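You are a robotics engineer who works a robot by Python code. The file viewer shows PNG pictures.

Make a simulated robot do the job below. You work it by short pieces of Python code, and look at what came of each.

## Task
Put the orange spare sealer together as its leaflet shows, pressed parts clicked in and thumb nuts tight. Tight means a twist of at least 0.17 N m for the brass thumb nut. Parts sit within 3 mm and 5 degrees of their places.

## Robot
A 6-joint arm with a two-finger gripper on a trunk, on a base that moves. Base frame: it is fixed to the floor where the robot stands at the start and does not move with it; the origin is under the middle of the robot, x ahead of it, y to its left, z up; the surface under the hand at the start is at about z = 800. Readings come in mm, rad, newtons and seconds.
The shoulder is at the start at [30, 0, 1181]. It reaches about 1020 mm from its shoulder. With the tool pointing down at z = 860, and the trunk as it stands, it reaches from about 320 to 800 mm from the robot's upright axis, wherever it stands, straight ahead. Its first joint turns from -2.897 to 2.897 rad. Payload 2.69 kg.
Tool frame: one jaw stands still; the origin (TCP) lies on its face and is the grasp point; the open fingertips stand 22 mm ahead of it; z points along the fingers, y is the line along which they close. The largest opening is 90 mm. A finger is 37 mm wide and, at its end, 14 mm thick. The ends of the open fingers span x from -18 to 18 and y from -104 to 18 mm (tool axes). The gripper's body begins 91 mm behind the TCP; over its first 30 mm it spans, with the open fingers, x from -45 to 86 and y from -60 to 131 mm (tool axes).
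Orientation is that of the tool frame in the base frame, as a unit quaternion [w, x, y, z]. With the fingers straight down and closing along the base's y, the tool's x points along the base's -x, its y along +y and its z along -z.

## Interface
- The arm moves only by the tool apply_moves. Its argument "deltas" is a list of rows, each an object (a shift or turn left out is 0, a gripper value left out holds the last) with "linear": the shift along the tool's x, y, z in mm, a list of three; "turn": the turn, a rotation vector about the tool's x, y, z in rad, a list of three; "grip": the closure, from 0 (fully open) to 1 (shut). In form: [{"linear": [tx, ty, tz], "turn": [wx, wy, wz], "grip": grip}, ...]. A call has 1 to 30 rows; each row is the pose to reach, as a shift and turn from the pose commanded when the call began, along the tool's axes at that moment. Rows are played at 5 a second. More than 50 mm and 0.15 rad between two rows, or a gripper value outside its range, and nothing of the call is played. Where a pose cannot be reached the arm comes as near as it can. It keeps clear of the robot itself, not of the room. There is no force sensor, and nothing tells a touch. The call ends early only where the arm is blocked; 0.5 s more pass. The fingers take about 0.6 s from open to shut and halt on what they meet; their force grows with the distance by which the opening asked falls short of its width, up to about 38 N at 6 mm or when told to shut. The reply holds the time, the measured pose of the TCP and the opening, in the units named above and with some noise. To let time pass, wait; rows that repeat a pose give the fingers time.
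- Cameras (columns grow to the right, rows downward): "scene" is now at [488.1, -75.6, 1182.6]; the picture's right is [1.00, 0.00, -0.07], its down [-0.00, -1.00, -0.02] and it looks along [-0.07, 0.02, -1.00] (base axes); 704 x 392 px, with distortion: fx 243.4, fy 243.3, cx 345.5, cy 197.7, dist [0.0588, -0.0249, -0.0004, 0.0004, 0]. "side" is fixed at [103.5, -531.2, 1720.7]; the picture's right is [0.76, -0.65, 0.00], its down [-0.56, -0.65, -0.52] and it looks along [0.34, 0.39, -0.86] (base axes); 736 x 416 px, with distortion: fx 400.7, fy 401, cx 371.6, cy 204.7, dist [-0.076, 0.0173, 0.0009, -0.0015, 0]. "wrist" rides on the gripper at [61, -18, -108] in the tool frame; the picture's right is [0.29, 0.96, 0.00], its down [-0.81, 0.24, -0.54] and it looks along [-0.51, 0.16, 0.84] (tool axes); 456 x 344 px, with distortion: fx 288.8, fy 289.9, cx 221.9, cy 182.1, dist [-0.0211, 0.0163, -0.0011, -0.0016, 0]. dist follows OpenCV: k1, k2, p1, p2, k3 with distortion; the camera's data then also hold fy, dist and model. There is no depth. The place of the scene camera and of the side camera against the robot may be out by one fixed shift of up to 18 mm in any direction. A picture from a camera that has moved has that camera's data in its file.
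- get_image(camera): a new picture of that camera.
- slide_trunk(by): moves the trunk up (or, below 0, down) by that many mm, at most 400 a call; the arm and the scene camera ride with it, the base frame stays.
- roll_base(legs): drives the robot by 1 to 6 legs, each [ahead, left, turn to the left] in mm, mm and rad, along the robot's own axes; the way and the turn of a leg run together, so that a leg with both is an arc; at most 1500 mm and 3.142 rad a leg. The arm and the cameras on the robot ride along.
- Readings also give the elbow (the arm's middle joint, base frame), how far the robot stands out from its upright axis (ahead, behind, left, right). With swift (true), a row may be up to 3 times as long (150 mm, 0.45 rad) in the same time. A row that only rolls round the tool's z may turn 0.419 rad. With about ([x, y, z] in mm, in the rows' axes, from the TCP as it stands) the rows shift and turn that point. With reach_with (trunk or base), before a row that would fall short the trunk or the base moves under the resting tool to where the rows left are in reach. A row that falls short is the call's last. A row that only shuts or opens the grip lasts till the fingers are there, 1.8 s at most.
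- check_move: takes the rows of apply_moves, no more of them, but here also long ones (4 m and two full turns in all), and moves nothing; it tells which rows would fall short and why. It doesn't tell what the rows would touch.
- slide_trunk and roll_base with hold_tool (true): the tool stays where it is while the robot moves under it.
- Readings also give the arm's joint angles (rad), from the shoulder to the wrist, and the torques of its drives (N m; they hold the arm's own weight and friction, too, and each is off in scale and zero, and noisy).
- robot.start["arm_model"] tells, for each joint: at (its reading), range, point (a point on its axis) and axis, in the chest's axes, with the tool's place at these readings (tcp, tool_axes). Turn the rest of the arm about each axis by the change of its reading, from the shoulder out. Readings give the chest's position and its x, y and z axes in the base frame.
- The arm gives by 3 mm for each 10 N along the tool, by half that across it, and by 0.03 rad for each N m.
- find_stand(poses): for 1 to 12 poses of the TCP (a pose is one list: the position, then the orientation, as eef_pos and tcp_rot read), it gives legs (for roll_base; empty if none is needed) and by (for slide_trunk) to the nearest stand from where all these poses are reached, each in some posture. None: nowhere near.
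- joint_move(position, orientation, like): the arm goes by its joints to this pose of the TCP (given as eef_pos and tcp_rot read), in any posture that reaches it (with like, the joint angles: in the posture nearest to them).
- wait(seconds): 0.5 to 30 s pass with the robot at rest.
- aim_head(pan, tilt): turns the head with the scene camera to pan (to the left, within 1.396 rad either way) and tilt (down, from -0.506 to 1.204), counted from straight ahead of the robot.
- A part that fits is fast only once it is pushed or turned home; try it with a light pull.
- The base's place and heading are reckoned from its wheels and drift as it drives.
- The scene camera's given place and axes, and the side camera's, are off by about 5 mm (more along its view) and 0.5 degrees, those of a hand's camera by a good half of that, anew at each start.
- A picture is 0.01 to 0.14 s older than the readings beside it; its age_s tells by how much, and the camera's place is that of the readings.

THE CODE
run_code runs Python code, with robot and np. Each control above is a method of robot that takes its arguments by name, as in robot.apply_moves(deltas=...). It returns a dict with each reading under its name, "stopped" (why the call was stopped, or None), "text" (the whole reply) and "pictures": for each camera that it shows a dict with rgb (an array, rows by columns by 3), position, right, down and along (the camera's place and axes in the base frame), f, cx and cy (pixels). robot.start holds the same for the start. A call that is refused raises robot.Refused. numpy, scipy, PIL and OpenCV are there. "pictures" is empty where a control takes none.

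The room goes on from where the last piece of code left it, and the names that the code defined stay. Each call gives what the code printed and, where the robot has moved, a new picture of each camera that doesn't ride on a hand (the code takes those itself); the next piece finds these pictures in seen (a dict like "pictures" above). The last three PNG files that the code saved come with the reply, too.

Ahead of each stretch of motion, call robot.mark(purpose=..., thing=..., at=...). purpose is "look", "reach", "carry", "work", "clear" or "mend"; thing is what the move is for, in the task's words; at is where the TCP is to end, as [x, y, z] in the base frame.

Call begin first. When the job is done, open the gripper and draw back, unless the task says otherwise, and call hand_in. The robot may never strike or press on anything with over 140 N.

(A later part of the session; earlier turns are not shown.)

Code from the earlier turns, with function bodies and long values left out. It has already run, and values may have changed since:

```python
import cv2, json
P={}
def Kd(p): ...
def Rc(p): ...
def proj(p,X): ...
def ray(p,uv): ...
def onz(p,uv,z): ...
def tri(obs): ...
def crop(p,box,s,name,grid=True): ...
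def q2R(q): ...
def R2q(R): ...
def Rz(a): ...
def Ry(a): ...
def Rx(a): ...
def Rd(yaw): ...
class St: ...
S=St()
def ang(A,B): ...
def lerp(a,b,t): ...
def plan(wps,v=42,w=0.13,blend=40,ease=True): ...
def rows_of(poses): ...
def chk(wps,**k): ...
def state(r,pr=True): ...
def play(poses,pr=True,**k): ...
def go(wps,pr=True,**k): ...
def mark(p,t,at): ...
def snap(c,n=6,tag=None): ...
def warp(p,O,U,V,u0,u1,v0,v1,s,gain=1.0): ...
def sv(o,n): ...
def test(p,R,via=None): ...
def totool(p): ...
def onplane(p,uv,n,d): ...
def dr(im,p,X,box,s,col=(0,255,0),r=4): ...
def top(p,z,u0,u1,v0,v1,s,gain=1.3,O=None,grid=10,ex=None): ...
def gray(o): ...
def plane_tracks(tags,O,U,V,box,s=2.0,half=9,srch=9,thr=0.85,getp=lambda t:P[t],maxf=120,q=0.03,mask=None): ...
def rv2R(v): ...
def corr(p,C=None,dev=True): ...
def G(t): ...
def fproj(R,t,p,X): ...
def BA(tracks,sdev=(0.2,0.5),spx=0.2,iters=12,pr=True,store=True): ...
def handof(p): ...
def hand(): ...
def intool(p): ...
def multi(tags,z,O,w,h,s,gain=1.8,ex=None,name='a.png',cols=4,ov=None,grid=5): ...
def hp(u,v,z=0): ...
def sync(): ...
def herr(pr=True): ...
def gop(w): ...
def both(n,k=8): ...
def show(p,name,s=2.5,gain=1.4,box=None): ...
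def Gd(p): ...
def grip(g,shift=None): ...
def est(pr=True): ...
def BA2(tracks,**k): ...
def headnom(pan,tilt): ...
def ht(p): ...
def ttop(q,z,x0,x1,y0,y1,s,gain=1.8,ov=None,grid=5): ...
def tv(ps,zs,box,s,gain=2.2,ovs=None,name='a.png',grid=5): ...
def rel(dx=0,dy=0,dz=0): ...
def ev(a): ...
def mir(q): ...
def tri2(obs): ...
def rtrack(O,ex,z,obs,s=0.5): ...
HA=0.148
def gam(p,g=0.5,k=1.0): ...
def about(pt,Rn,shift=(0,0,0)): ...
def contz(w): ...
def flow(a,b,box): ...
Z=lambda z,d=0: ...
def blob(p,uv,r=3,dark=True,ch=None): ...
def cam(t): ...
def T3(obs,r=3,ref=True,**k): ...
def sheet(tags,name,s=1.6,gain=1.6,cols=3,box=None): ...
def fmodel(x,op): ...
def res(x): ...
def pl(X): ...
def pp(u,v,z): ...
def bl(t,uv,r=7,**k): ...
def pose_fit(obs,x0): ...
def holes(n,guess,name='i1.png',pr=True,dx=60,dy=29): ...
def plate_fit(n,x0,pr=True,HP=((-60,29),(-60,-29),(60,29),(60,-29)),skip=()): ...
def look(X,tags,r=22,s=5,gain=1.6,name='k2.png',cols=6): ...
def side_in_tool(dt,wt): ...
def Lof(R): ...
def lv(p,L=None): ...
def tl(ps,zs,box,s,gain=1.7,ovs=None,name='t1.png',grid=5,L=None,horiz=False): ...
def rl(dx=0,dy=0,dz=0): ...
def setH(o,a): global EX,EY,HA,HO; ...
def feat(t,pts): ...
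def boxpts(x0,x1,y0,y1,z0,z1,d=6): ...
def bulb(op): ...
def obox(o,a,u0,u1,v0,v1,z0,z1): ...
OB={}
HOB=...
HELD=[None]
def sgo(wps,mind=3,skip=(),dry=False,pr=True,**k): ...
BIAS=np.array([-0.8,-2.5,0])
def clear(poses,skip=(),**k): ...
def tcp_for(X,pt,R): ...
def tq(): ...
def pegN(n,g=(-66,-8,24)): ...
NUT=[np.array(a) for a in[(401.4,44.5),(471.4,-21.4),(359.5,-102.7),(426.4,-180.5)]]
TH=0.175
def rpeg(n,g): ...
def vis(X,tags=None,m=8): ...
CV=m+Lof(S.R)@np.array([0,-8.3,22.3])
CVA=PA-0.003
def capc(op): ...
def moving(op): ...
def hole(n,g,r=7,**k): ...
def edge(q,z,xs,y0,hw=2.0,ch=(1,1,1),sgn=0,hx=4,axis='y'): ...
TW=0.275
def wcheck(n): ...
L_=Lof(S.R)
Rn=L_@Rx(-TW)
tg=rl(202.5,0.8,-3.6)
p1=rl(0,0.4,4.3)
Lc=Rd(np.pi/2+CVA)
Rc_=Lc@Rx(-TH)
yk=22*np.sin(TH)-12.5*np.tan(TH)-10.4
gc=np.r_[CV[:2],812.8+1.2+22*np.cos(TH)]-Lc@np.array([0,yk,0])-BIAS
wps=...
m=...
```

```python
import inspect
p=rl(1.2,-5.8,17.7)
mark('reach','brown cover',p)
go([(rl(1.2,-3.5,9),S.R,S.g),(p,S.R,S.g)],v=12)
play([(S.p,S.R,gop(25)),(S.p,S.R,gop(20)),(S.p,S.R,gop(16)),(S.p,S.R,1.0)])
est(); both(111)
tl(['w111','s111'],[8.7,22.3],(-110,110,-55,40),3.5,name='v1.png',horiz=True)
```

```text
t 243.4 pos [ 465.3 -297.5  836.8] err [-1.22 -1.7  -0.16] rerr [0.006, 0.003, -0.005] open 28.8 stop None 
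  q [0.211, 0.981, 0.0, 1.618, -0.079, 0.71, -1.833] tq [-0.27, -28.62, 0.1, -5.53, 0.01, 0.2, 0.06]
t 244.8 pos [ 464.8 -297.4  836.8] err [-1.72 -1.6  -0.16] rerr [0.007, 0.007, -0.005] open 18.9 stop None 
  q [0.211, 0.981, 0.0, 1.618, -0.079, 0.716, -1.833] tq [-1.55, -27.73, 0.55, -5.28, 0.0, 0.47, 0.04]
hand [ 464.79 -297.55  837.12] - cmd [-1.73 -1.75  0.16] cam-eef [-0.02 -0.44  0.93] rot mrad [ 5.55  6.3  -4.17]
at 245 s; pictures: scene, side, v1.png
```

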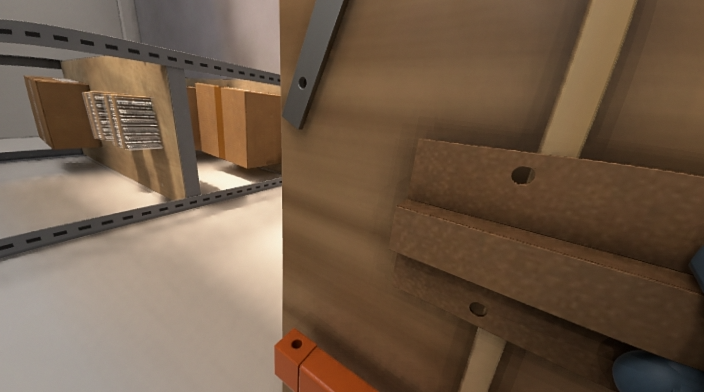

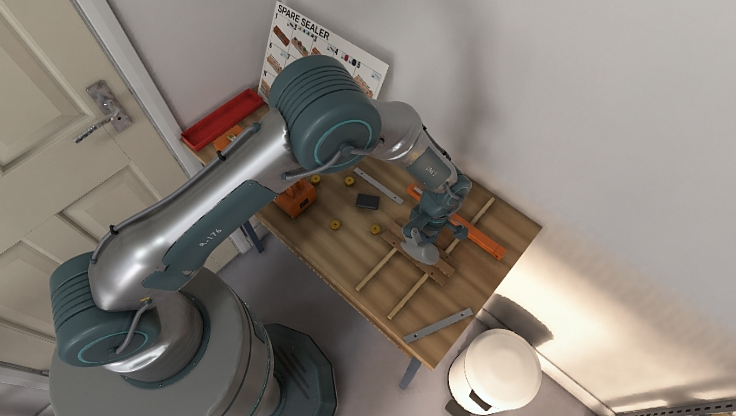

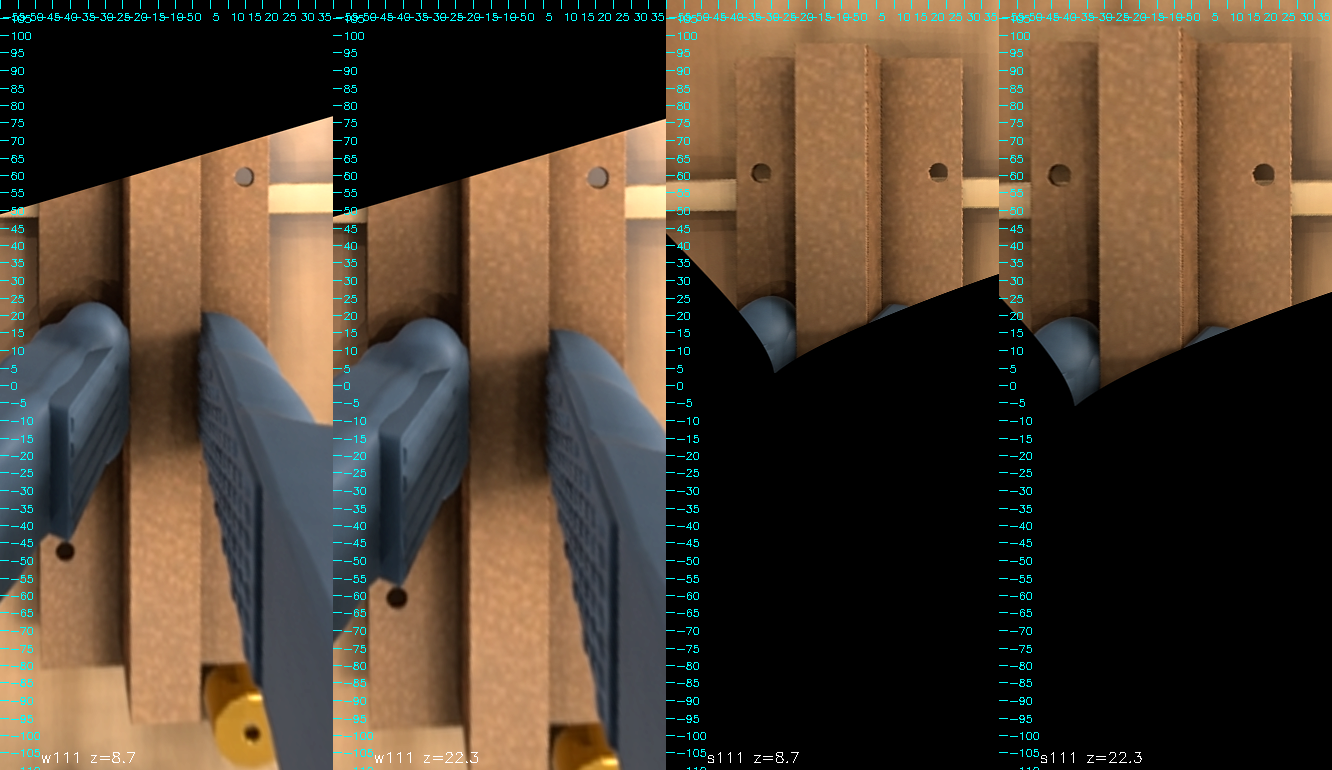

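```python
M=S.R.T@Lof(S.R)   # level -> tool
pts=np.vstack([boxpts(-99,99,-45.3,28.7,22.3,23.7,8),boxpts(-99,99,-19,2,8.7,22,8)])
HELD[0]=pts@M.T
OB.pop('cover',None);OB.pop('coverhat',None)
CPT=M@np.array([0,-8.3,23.6])   # cover underside centre
Rc=Rd(np.pi/2+HA)@Rx(-0.175)
X=hp(0,0,889); tgt=tcp_for(X,CPT,Rc); print(tgt)
mark('carry','brown cover',tgt)
up=S.p+[0,0,40]
w2=np.array([440,-170,945.]); w3=np.array([tgt[0]+12,tgt[1]-45,945.])
ok=sgo([(up,S.R,1.0,25),(w2,Rc,1.0),(w3,Rc,1.0),(tgt+[0,0,12],Rc,1.0,25),(tgt,Rc,1.0,14)],mind=3,skip=('bat1','bat2','table'))
if ok:
    est(); both(112)
    tl(['w112','s112'],[22.3,32.6],(-125,125,-55,40),3.2,name='v2.png',horiz=True)
```

```text
[298.34 169.2  912.6 ]
clearance: ['held/stud-29-60 7.9 @17/17', 'held/stud-29+60 7.9 @17/17', 'held/stud+29-60 7.9 @17/17', 'held/stud+29+60 7.9 @17/17', 'held/rpeg+ 9.4 @17/17', 'held/rpeg- 9.4 @17/17']
17 rows; every row is in reach
t 249.4 pos [298.1 167.1 912.9] err [-0.24 -2.1   0.3 ] rerr [-0.001, -0.001, -0.001] open 18.9 stop None 
  q [-0.698, 0.75, 0.0, 1.854, 0.147, 0.688, -1.124] tq [-1.76, -25.39, 0.87, -5.76, -0.05, 0.43, 0.01]
Traceback (most recent call last):
  File "code175", line 14, in <module>
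    est(); both(112)
    ~~~^^
  File "code28", line 6, in est
    h,R=hand(); e=np.array(S.last['eef_pos']); m=0.35*h+0.65*e
        ~~~~^^
  File "code18", line 7, in hand
    return handof(robot.get_image(camera='wrist')['pictures']['wrist'])
  File "code18", line 5, in handof
    R=Rc(p).T@CWR.T; return np.array(p['position'])-R@CWt,R
      ~~^^^
TypeError: 'numpy.ndarray' object is not callable
at 249 s; pictures: scene, side
```

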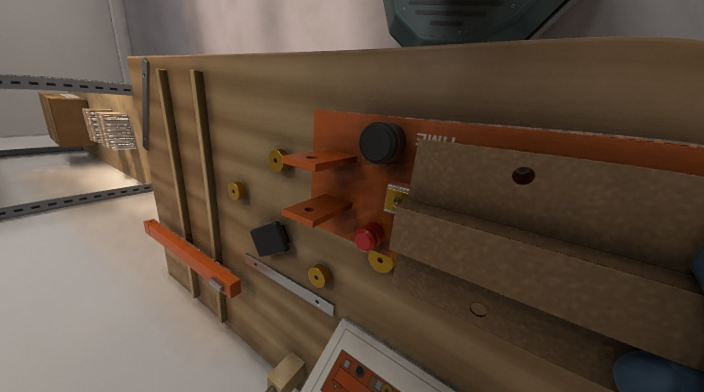

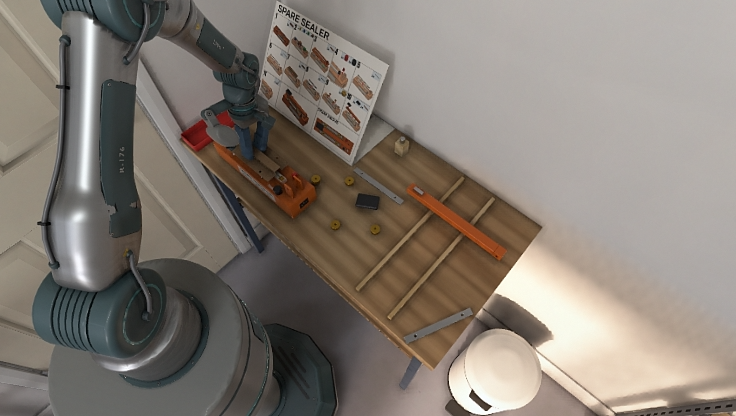

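```python
RCOV=Rc
def Rc(p): return np.array([p['right'],p['down'],p['along']],float)
import types,re
names=set()
for k,v in list(globals().items()):
    if isinstance(v,types.FunctionType) and v.__code__.co_filename.startswith('code'):
        try: src=inspect.getsource(v)
        except: continue
        for n in v.__code__.co_names:
            if n in globals() and re.search(r'(?<![\w.])'+n+r'\(',src) and not callable(globals()[n]): print('BROKEN',k,n)
        names|=set(v.__code__.co_names)
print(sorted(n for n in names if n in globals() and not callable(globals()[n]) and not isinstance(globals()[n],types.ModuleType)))
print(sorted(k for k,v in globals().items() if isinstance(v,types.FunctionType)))
est(); both(112)
tl(['w112','s112'],[22.3,32.6],(-125,125,-55,40),3.2,name='v2.png',horiz=True)
```

```text
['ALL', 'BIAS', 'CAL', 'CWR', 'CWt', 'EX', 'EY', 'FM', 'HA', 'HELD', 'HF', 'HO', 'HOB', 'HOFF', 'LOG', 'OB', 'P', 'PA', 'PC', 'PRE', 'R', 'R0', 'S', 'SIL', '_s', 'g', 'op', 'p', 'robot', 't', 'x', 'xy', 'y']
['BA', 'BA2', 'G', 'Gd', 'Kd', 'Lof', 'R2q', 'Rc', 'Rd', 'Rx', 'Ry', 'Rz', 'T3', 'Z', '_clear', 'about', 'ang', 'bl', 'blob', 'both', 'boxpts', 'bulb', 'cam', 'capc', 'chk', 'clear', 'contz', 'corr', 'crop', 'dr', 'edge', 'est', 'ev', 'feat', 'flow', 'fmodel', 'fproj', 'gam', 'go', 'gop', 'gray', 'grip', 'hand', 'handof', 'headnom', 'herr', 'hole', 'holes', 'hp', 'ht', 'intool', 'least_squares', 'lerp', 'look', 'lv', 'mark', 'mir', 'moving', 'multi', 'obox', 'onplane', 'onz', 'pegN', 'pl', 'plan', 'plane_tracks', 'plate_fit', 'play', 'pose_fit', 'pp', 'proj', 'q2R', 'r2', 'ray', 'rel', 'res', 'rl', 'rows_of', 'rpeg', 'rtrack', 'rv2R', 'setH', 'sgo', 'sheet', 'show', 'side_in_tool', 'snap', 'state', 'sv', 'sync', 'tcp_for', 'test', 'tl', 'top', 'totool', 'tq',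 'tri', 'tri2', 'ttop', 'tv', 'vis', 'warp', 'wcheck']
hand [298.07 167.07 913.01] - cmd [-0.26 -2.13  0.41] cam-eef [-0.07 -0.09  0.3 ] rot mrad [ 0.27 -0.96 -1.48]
at 249 s; pictures: v2.png
```

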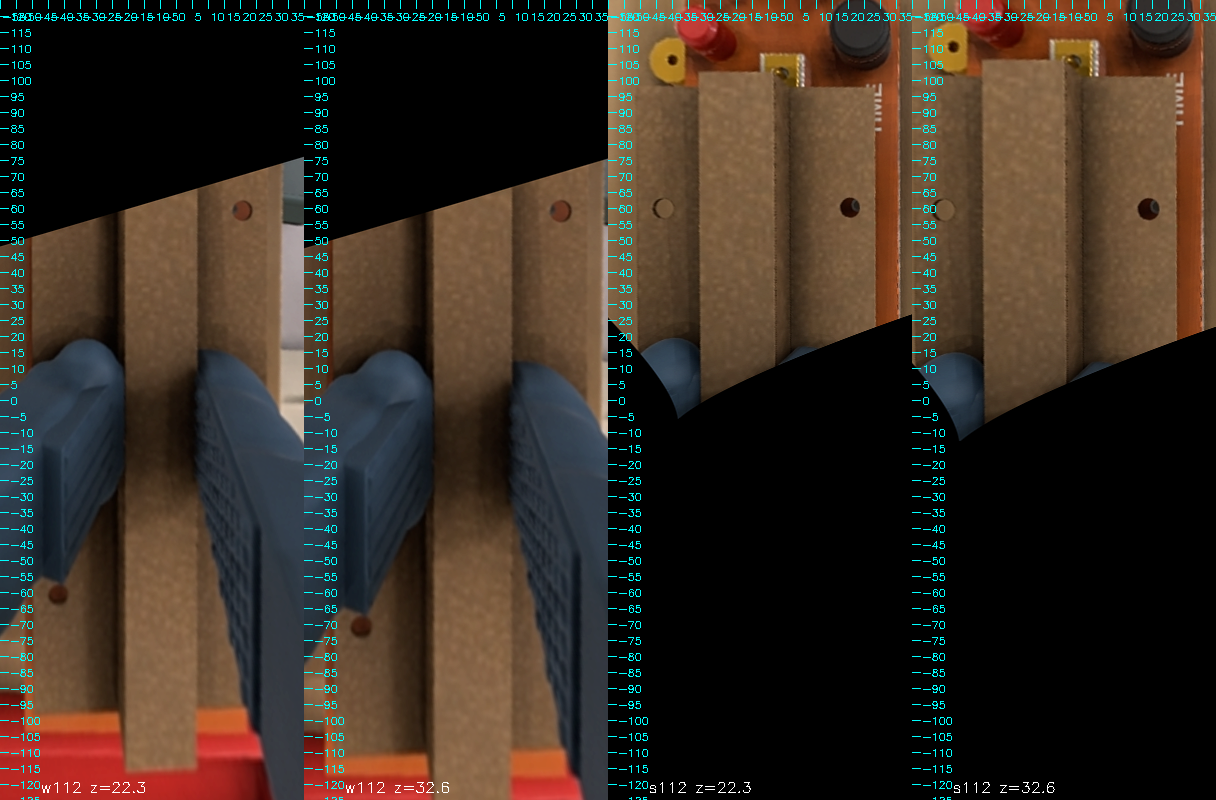

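```python
zt=913.0-864
for t,xs in (('s112',[30,45,60,75,90,120,140]),('w112',[60,45,30,20,10,0,-5])):
    q=lv(P[t])
    print(t,'plate near edge',edge(q,zt,xs,34.2,hw=3))
    print(t,'cover near edge',edge(q,22.3,[x for x in xs if x<95],28.7,hw=2))
q=lv(P['w112'])
print('far plate edge',edge(q,zt,[45,35,25,-75,-85,-95,-110],-50.8,hw=3))
print('far cover edge',edge(q,22.3,[45,35,25,-65,-75,-85,-95],-45.3,hw=2))
a=ttop(lv(P['s112']),32.6,48,72,9,33,16,3.0,None,2); b=ttop(lv(P['s112']),22.3,48,72,9,33,16,3.0,None,2); c=ttop(lv(P['s112']),32.3,95,119,-20,4,16,2.0,None,2)
sv(np.hstack([a,b,c]),'v3.png')
tl(['w112','s112'],[zt],(-150,150,-65,50),3,name='v4.png',horiz=True,grid=10)
```

```text
s112 plate near edge [35.89 35.87 35.82 35.79 35.78 35.53 35.56]
s112 cover near edge [28.51 28.48 28.4  28.38 30.24]
w112 plate near edge [35.81 35.   33.5  33.25 33.73 32.5  33.07]
w112 cover near edge [28.21 28.22 28.15 27.97 28.18 29.57 27.29]
far plate edge [-48.31 -48.44 -48.55 -49.84 -50.36 -50.22 -50.23]
far cover edge [-45.19 -45.14 -45.15 -44.77 -47.09 -47.01 -47.11]
at 249 s; pictures: v3.png, v4.png
```

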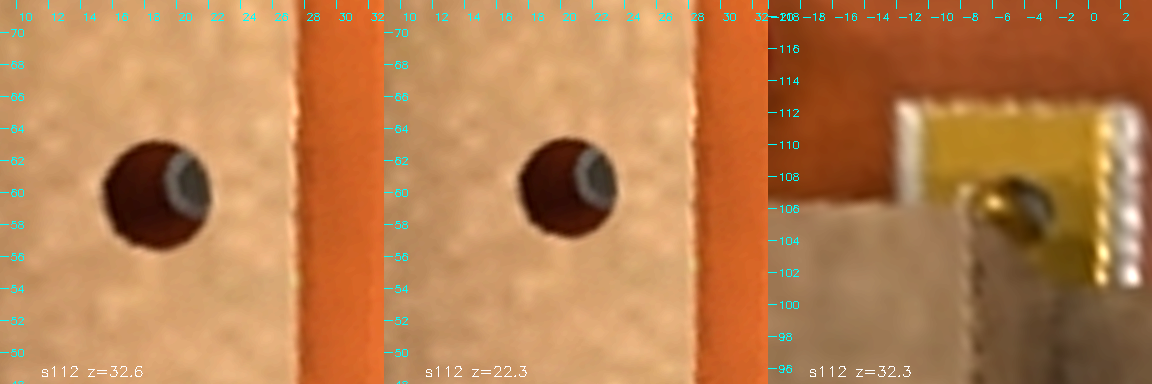

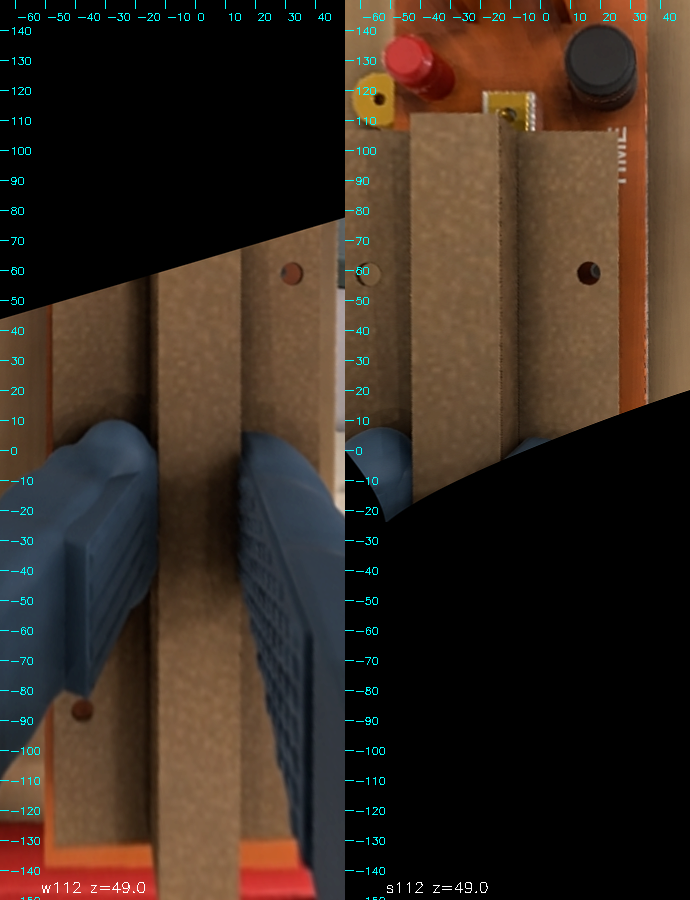

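```python
q=lv(P['w112'])
print(q['position'])
ims=[ttop(q,zt,x-15,x+15,-60,-40,12,2.5,None,2) for x in (30,-80,-105,-130)]
ims.append(ttop(q,32.6,48,78,12,32,12,2.0,None,2))
sv(np.hstack(ims),'v3.png')
print('far plate edge',edge(q,zt,[45,35,25,15,-75,-85,-95,-110,-120],-50.3,hw=2,ch=(1,-1.6,0),sgn=1))
```

```text
[  61.32  -33.57 -102.72]
far plate edge [-49.55 -49.71 -49.64 -49.75 -50.58 -49.22 -50.29 -50.32 -50.43]
at 249 s; pictures: v3.png
```

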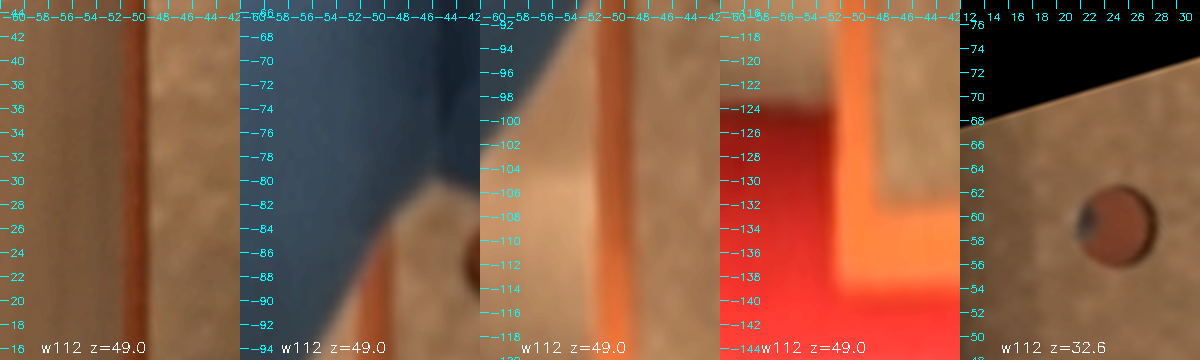

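```python
L=Lof(S.R)
Rn=L@Rz(0.003)@L.T@S.R
go([(rl(0.2,0.8,7.6),Rn,1.0)],v=8)
est(); both(113)
def holeview(tags,zs,pts,r=6,s=20,gain=2.5,name='v3.png'):
    rows=[]
    for z in zs:
        rows.append(np.hstack([ttop(lv(P[t]),z,x-r,x+r,y-r,y+r,s,gain,[('c',x,y,3.0)],2) for t,x,y in pts]))
    sv(np.vstack(rows),name)
holeview(None,[22.3,25],[('w113',59.5,20.5),('w113',-60.5,-36.7),('s113',60.3,20.7),('s113',60.3,-37.8)])
```

```text
t 250.0 pos [298.5 165.8 904.6] err [ 0.93 -3.09 -0.4 ] rerr [-0.002, -0.002, 0.002] open 18.9 stop None 
  q [-0.698, 0.763, 0.0, 1.859, 0.148, 0.672, -1.127] tq [-2.08, -25.99, 0.47, -5.81, 0.11, 0.37, 0.0]
hand [297.87 165.84 904.97] - cmd [ 0.3  -3.06 -0.03] cam-eef [-1.8   0.1   1.06] rot mrad [-2.6  -0.77  1.78]
at 250 s; pictures: scene, side, v3.png
```

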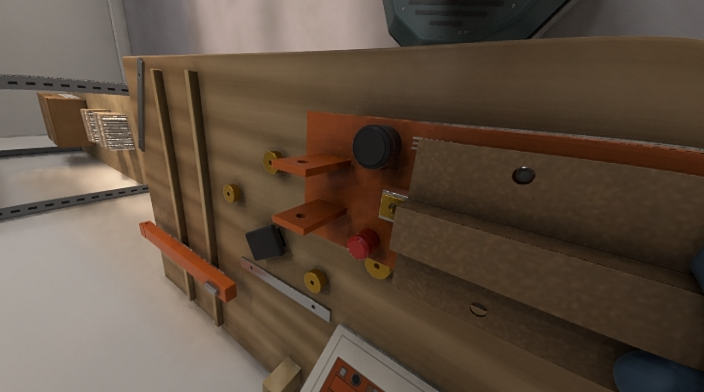

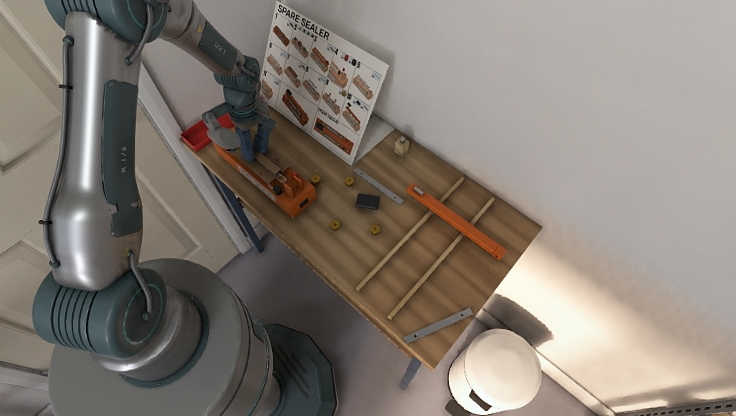

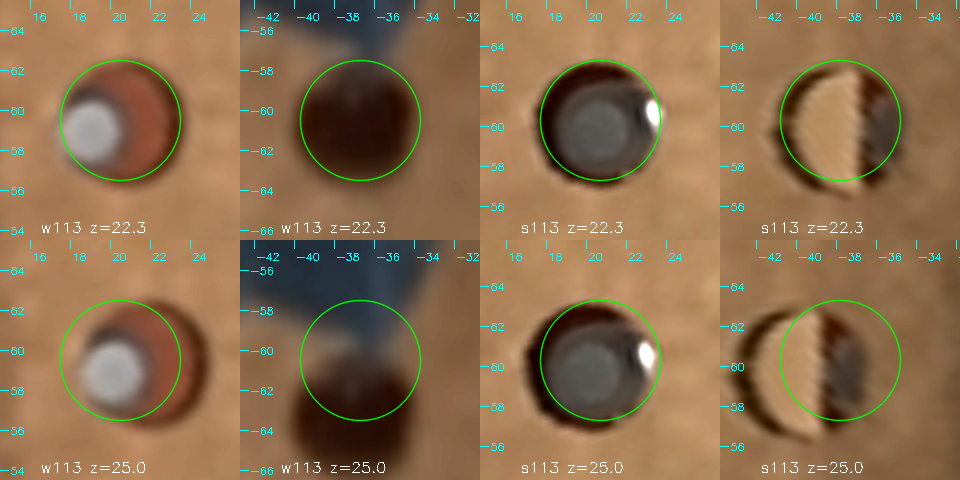

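```python
go([(rl(-0.4,-0.2,6),S.R,1.0),(rl(-0.4,-0.2,17.2),S.R,1.0)],v=5)
est(); both(114)
holeview(None,[22.3,8],[('w114',59.5,20.5),('w114',-60.5,-36.7),('s114',60.3,20.7),('s114',60.3,-37.8)],r=10,s=12)
tl(['w114','s114'],[22.3],(-150,150,-65,50),3,name='v4.png',horiz=True,grid=10)
```

```text
t 251.4 pos [299.  167.3 889.9] err [ 1.28 -2.01  2.1 ] rerr [-0.001, -0.001, 0.002] open 18.9 stop None 
  q [-0.698, 0.798, 0.0, 1.848, 0.155, 0.646, -1.138] tq [-0.7, -25.42, 0.19, -5.71, 0.01, 0.22, 0.04]
hand [298.83 167.44 889.59] - cmd [ 1.11 -1.87  1.79] cam-eef [-0.48  0.41 -0.89] rot mrad [1.   0.21 3.22]
at 251 s; pictures: scene, side, v3.png, v4.png
```

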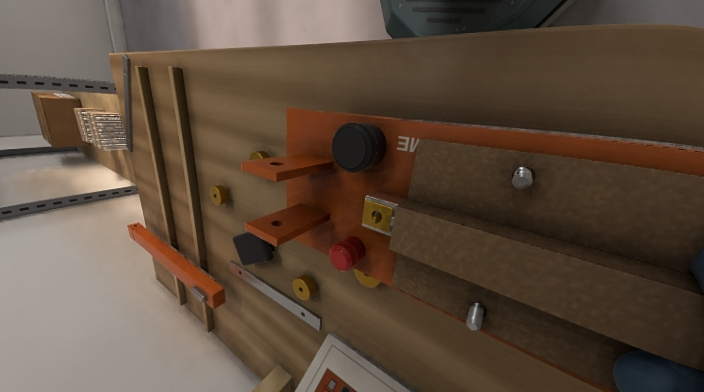

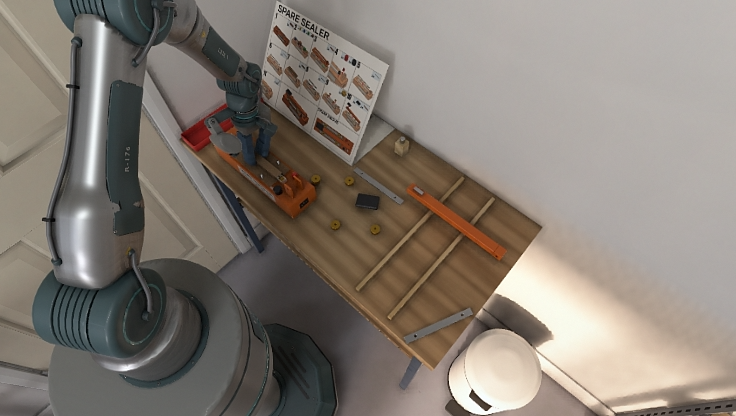

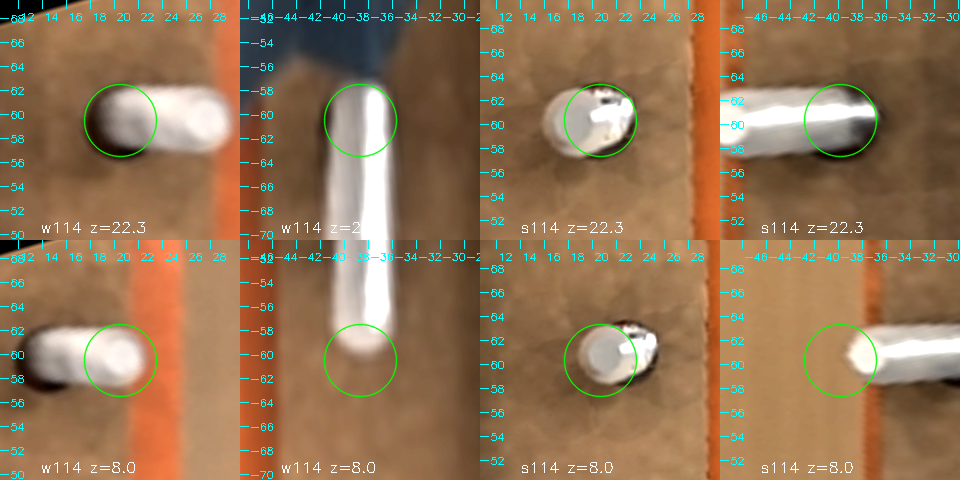

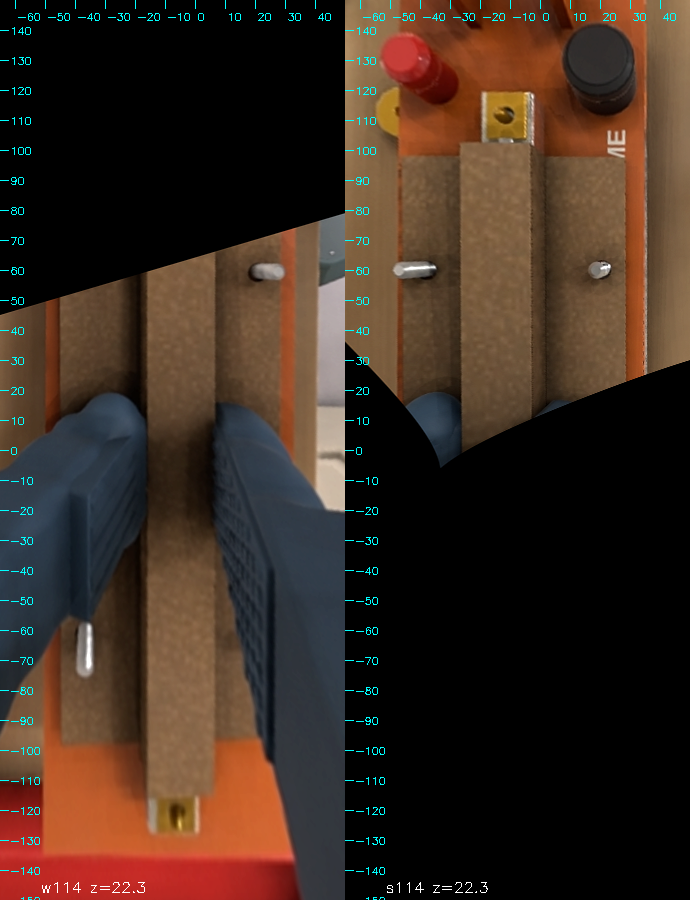

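```python
E1=np.array([524.3,-79.5,803])+ev(0.143+np.pi/2)[:3]*84 if len(ev(0.1))==3 else None
print(ev(0.143))
```

```text
[0.99 0.14 0.  ]
at 251 s; pictures: none, as the robot has not moved
```

```python
C1=np.array([524.3,-79.5,803]); d1=ev(0.143+np.pi/2)
C2=np.array([377,-459,803.]); d2=ev(-0.311)
for X in (C1+84*d1,C1-84*d1,C2+84*d2,C2-84*d2): print(X,vis(X)[:12])
for n in NUT: print(n,vis(np.array([n[0],n[1],808]))[:8])
look(C2+72*d2,[t for _,t in vis(C2+72*d2)[:6]],r=25,s=7,gain=2.2,name='v1.png',cols=3)
look(C1-72*d1,[t for _,t in vis(C1-72*d1)[:6]],r=25,s=7,gain=2.2,name='v2.png',cols=3)
look(C1+72*d1,[t for _,t in vis(C1+72*d1)[:6]],r=25,s=7,gain=2.2,name='v3.png',cols=3)
```

```text
[512.33   3.64 803.  ] [(148, 'w48'), (149, 'w49'), (184, 'w47'), (225, 'w71'), (226, 'w72'), (233, 'w70'), (238, 'w65'), (285, 's60'), (293, 's90'), (309, 's114'), (319, 's113'), (323, 's112')]
[ 536.27 -162.64  803.  ] [(129, 'w81'), (146, 'w80'), (149, 's89'), (163, 's88'), (164, 's60'), (184, 's90'), (237, 'w90'), (238, 'w111'), (249, 'w110'), (253, 'w58'), (255, 'w59'), (270, 'w56')]
[ 456.97 -484.7   803.  ] [(166, 's111'), (180, 's110'), (271, 's102'), (272, 's101'), (279, 's100'), (280, 's103'), (515, 's1'), (546, 's109'), (547, 's108'), (634, 's114'), (638, 's113'), (641, 's112')]
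[ 297.03 -433.3   803.  ] [(191, 's101'), (191, 's102'), (200, 's100'), (203, 's103'), (473, 's109'), (474, 's108'), (522, 's1'), (557, 's114'), (562, 's113'), (565, 's112'), (582, 'w79'), (583, 'w77')]
[401.4  44.5] [(135, 's48'), (135, 's49'), (164, 's47'), (176, 'w43'), (179, 'w37'), (179, 'w38'), (179, 'w39'), (179, 'w42')]
[471.4 -21.4] [(148, 's47'), (160, 'w48'), (161, 'w49'), (192, 'w47'), (234, 'w71'), (234, 'w72'), (240, 'w70'), (245, 'w65')]
[ 359.5 -102.7] [(135, 's27'), (136, 's26'), (142, 'w27'), (143, 'w26'), (159, 's81'), (161, 's25'), (171, 's80'), (175, 'w25')]
[ 426.4 -180.5] [(105, 's81'), (121, 's80'), (128, 's90'), (167, 'w81'), (180, 'w80'), (206, 's92'), (215, 's91'), (215, 's95')]
at 251 s; pictures: v1.png, v2.png, v3.png
```

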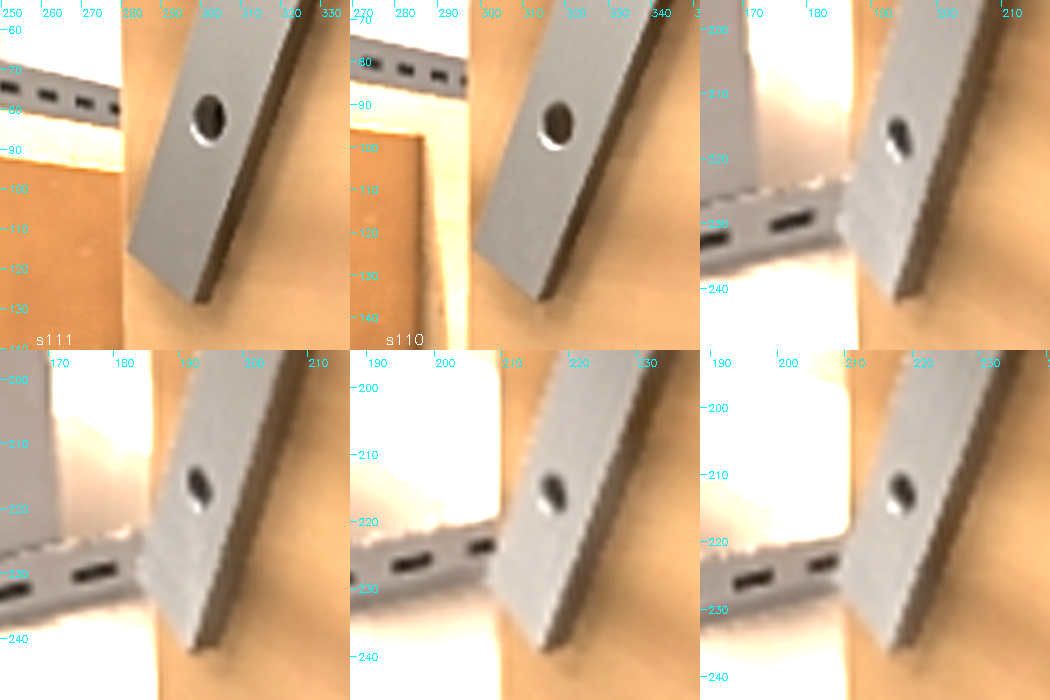

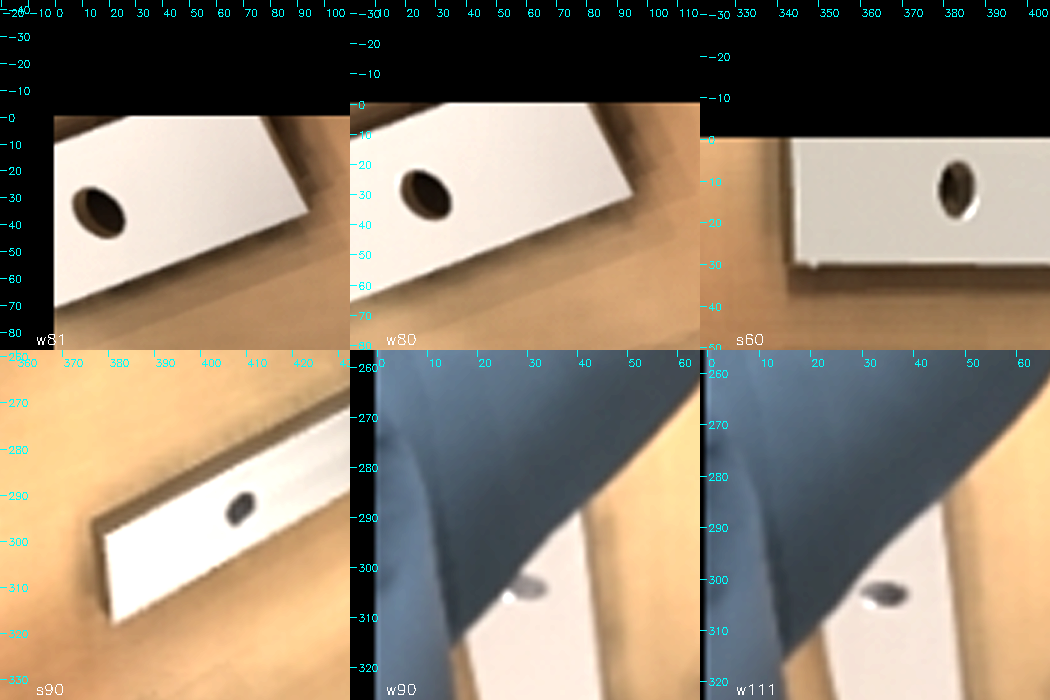

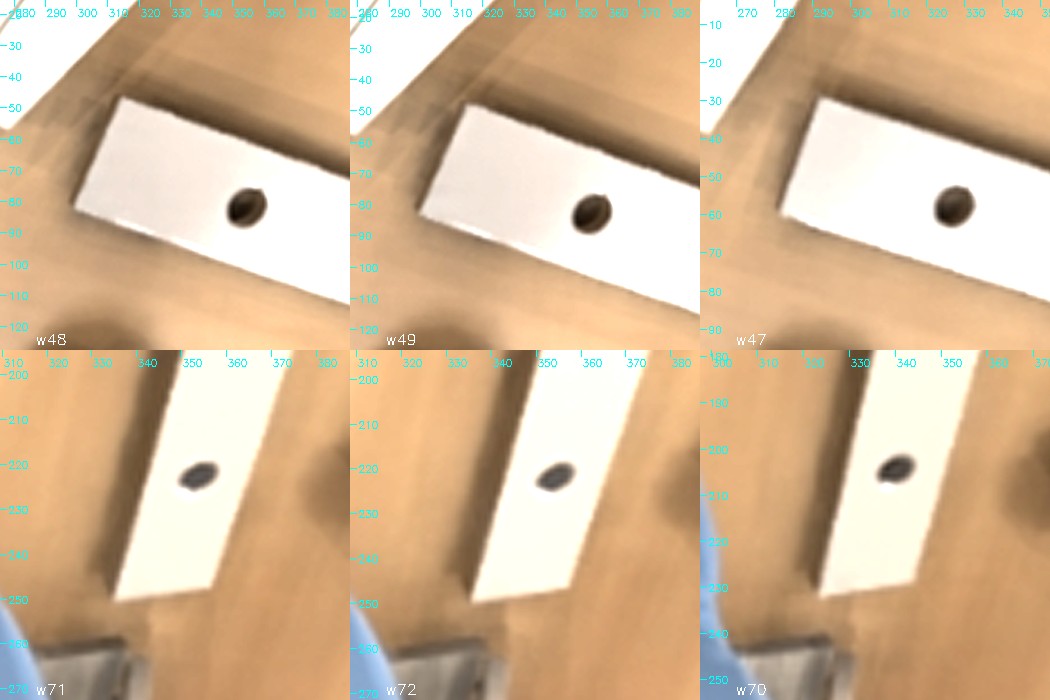

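```python
def thick(t,top_uv,bot_uv,z0=805):
    q=cam(t); X=onz(q,top_uv,z0)[0]; a=proj(q,X)[0]; b=proj(q,X-[0,0,1])[0]; d=b-a
    return X,(np.array(bot_uv)-a)@d/(d@d),d
print(thick('s111',(298.4,129.3),(302.2,129.0)))
print(thick('s90',(379.5,298.5),(376.5,295.5)))
print(thick('s102',(193.3,242),(197,241.3)))
# side face as a vertical rectified plane
def sideview(t,A,d,l0,l1,z0,z1,s,gain):
    o=np.ascontiguousarray(warp(cam(t),np.array([A[0],A[1],0.]),d,np.array([0,0,1.]),l0,l1,z0,z1,s,gain))
    for z in range(int(z0)+1,int(z1),1):
        Y=int((z1-z)*s); cv2.line(o,(0,Y),(8,Y),(0,255,255),1)
        if z%2==0: cv2.putText(o,str(z),(10,Y+4),0,0.35,(0,255,255),1)
    cv2.putText(o,t,(40,o.shape[0]-8),0,0.5,(255,255,255),1); return o
X1=onz(cam('s111'),(298.4,129.3),805)[0]; X2=onz(cam('s102'),(193.3,242),805)[0]; X3=onz(cam('s90'),(379.5,298.5),805)[0]
sv(np.hstack([sideview('s111',X1,d2,-25,8,793,813,13,2.5),sideview('s102',X2,d2,-25,8,793,813,13,2.5),sideview('s90',X3,d1,-8,25,793,813,13,2.0)]),'v1.png')
multi(['w48','w49','w81','s60'],805,C1[:2],20,100,4,1.3,ex=ev(0.143),name='v2.png')
look(np.array([426.4,-180.5,807]),['s81','s80','s90','s92','w111','s114'],r=22,s=8,gain=1.8,name='v3.png',cols=3)
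```

```text
(array([ 462.53, -473.87,  805.  ]), np.float64(3.283933866262341), array([ 1.16, -0.01]))
(array([ 528.19, -165.81,  805.  ]), np.float64(3.3212830828557687), array([-0.9 , -0.92]))
(array([ 459.27, -470.98,  805.  ]), np.float64(2.950766050292073), array([ 1.22, -0.33]))
at 251 s; pictures: v1.png, v2.png, v3.png
```

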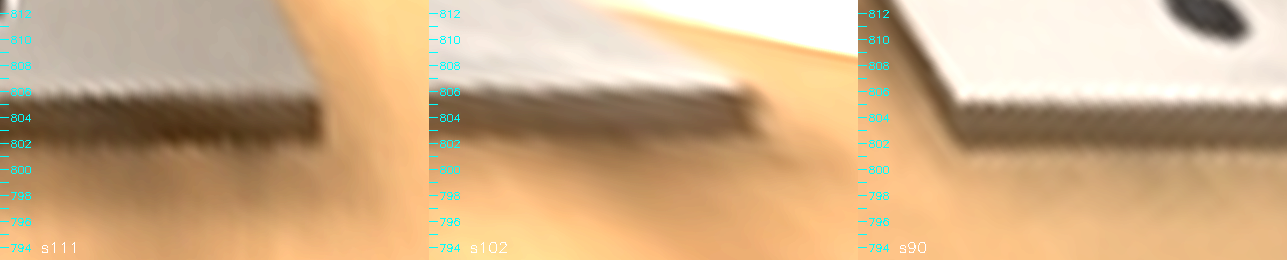

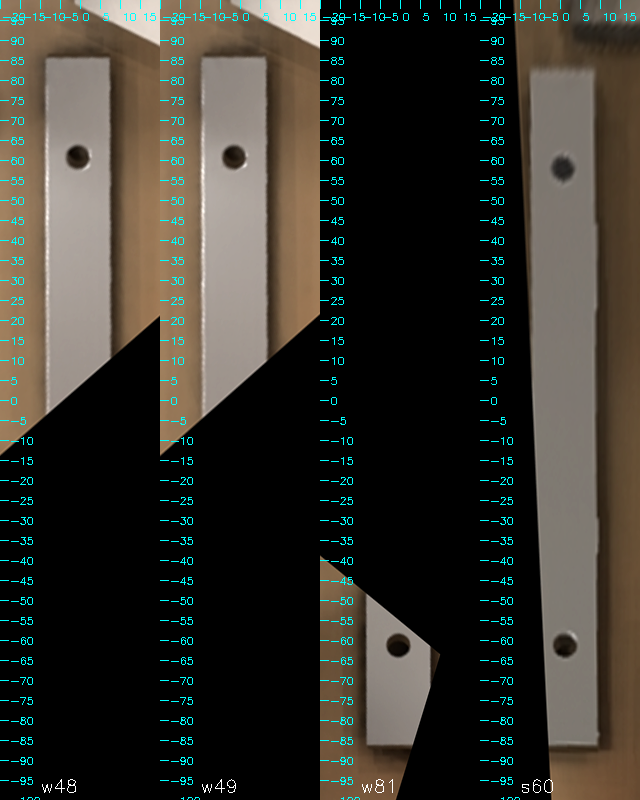

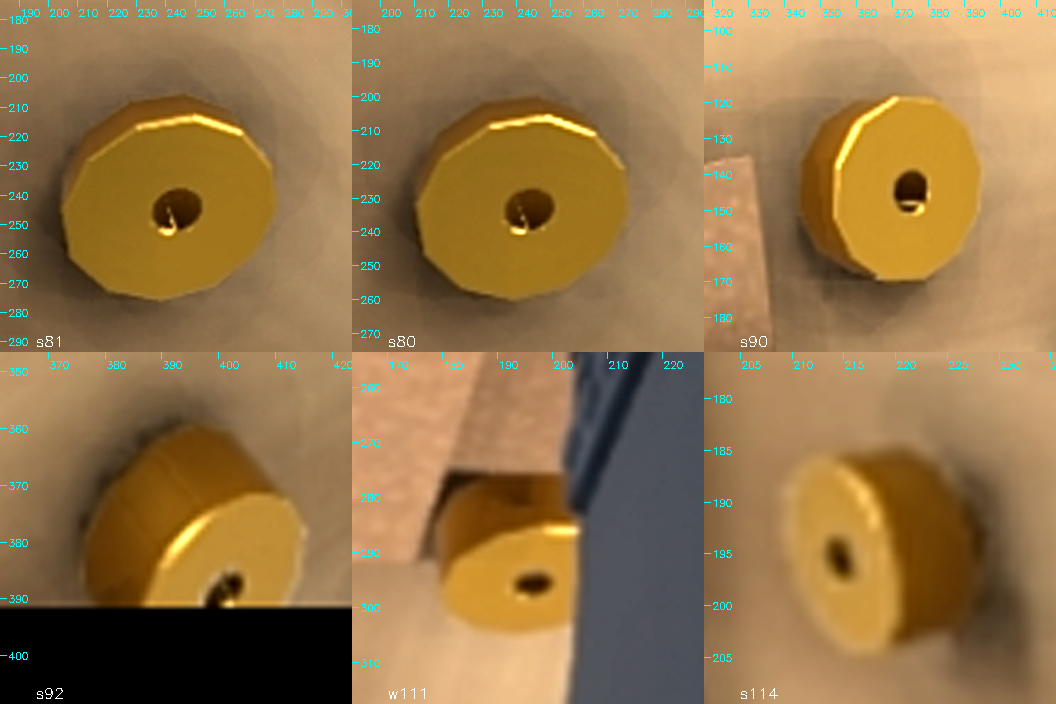

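```python
print([t for t in P])
a=crop(P['w114'],(0,0,456,344),2.2,None); b=crop(P['w109'],(0,0,456,344),2.2,None)
sv(np.clip(np.hstack([a,b])*1.6,0,255).astype(np.uint8),'v1.png')
```

```text
['scene', 'side', 'wrist', 's0', 'd0', 'w0', 's1', 's2', 's3', 'w3', 's4', 's5', 'w5', 'd5', 's6', 'w6', 'd6', 'w7', 's7', 'd7', 'w8', 's8', 'w9', 's9', 'w10', 's10', 'd10', 'w11', 's11', 'w12', 's12', 'd12', 'w13', 's13', 'w14', 's14', 'w15', 's15', 'w16', 's16', 'w17', 's17', 'w18', 's18', 'w19', 's19', 'w20', 's20', 'w21', 's21', 'w22', 's22', 'w23', 's23', 'w24', 's24', 'w25', 's25', 'w26', 's26', 'w27', 's27', 'w28', 's28', 'w29', 's29', 'w30', 's30', 'w31', 's31', 'w32', 's32', 'w33', 's33', 'w34', 's34', 'w35', 's35', 'w36', 's36', 'w37', 's37', 'w38', 's38', 'w39', 's39', 'w40', 's40', 'wp848', 'sp848', 'wp849', 'sp849', 'wp850', 'sp850', 'w41', 's41', 'w42', 's42', 'wq', 'sq', 'wq847', 'sq847', 'wq849', 'sq849', 'w43', 's43', 'w44', 's44', 'w45', 's45', 'w46', 's46', 'w47', 's47', 'w48', 's48', 'w49', 's49', 'w50', 's50', 'w51', 's51', 'w52', 's52', 'w53', 's53', 'd54', 'w54', 's54', 'w55', 's55', 'w56', 's56', 'w57', 's57', 'w58', 's58', 'w59', 's59', 'w60', 's60', 'w61', 's61', 'w62', 's62', 'w63', 's63', 'w64', 's64', 'd64', 'w65', 's65', 'd65', 'w66', 's66', 'w67', 's67', 'w68', 's68', 'd68', 'w69', 's69', 'w70', 's70', 'w71', 's71', 'w72', 's72', 'w73', 's73', 'w74', 's74', 'w75', 's75', 'w76', 's76', 'w77', 's77', 'w77b', 's77b', 'w78', 's78', 'w79', 's79', 'd79', 'w80', 's80', 'w81', 's81', 'w82', 's82', 'w83', 's83', 'w84', 's84', 'w85', 's85', 'w86', 's86', 'w87', 's87', 'd87', 'w88', 's88', 'w89', 's89', 'w90', 's90', 'w91', 's91', 'w92', 's92', 'w93', 's93', 'w94', 's94', 'w95', 's95', 'w96', 's96', 'w97', 's97', 'w98', 's98', 'd98', 'w99', 's99', 'd99', 'w100',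 's100', 'w101', 's101', 'w102', 's102', 'w103', 's103', 'w104', 's104', 'w105', 's105', 'w106', 's106', 'w107', 's107', 'w108', 's108', 'w109', 's109', 'w110', 's110', 'w111', 's111', 'w112', 's112', 'w113', 's113', 'w114', 's114']
at 251 s; pictures: none, as the robot has not moved
```

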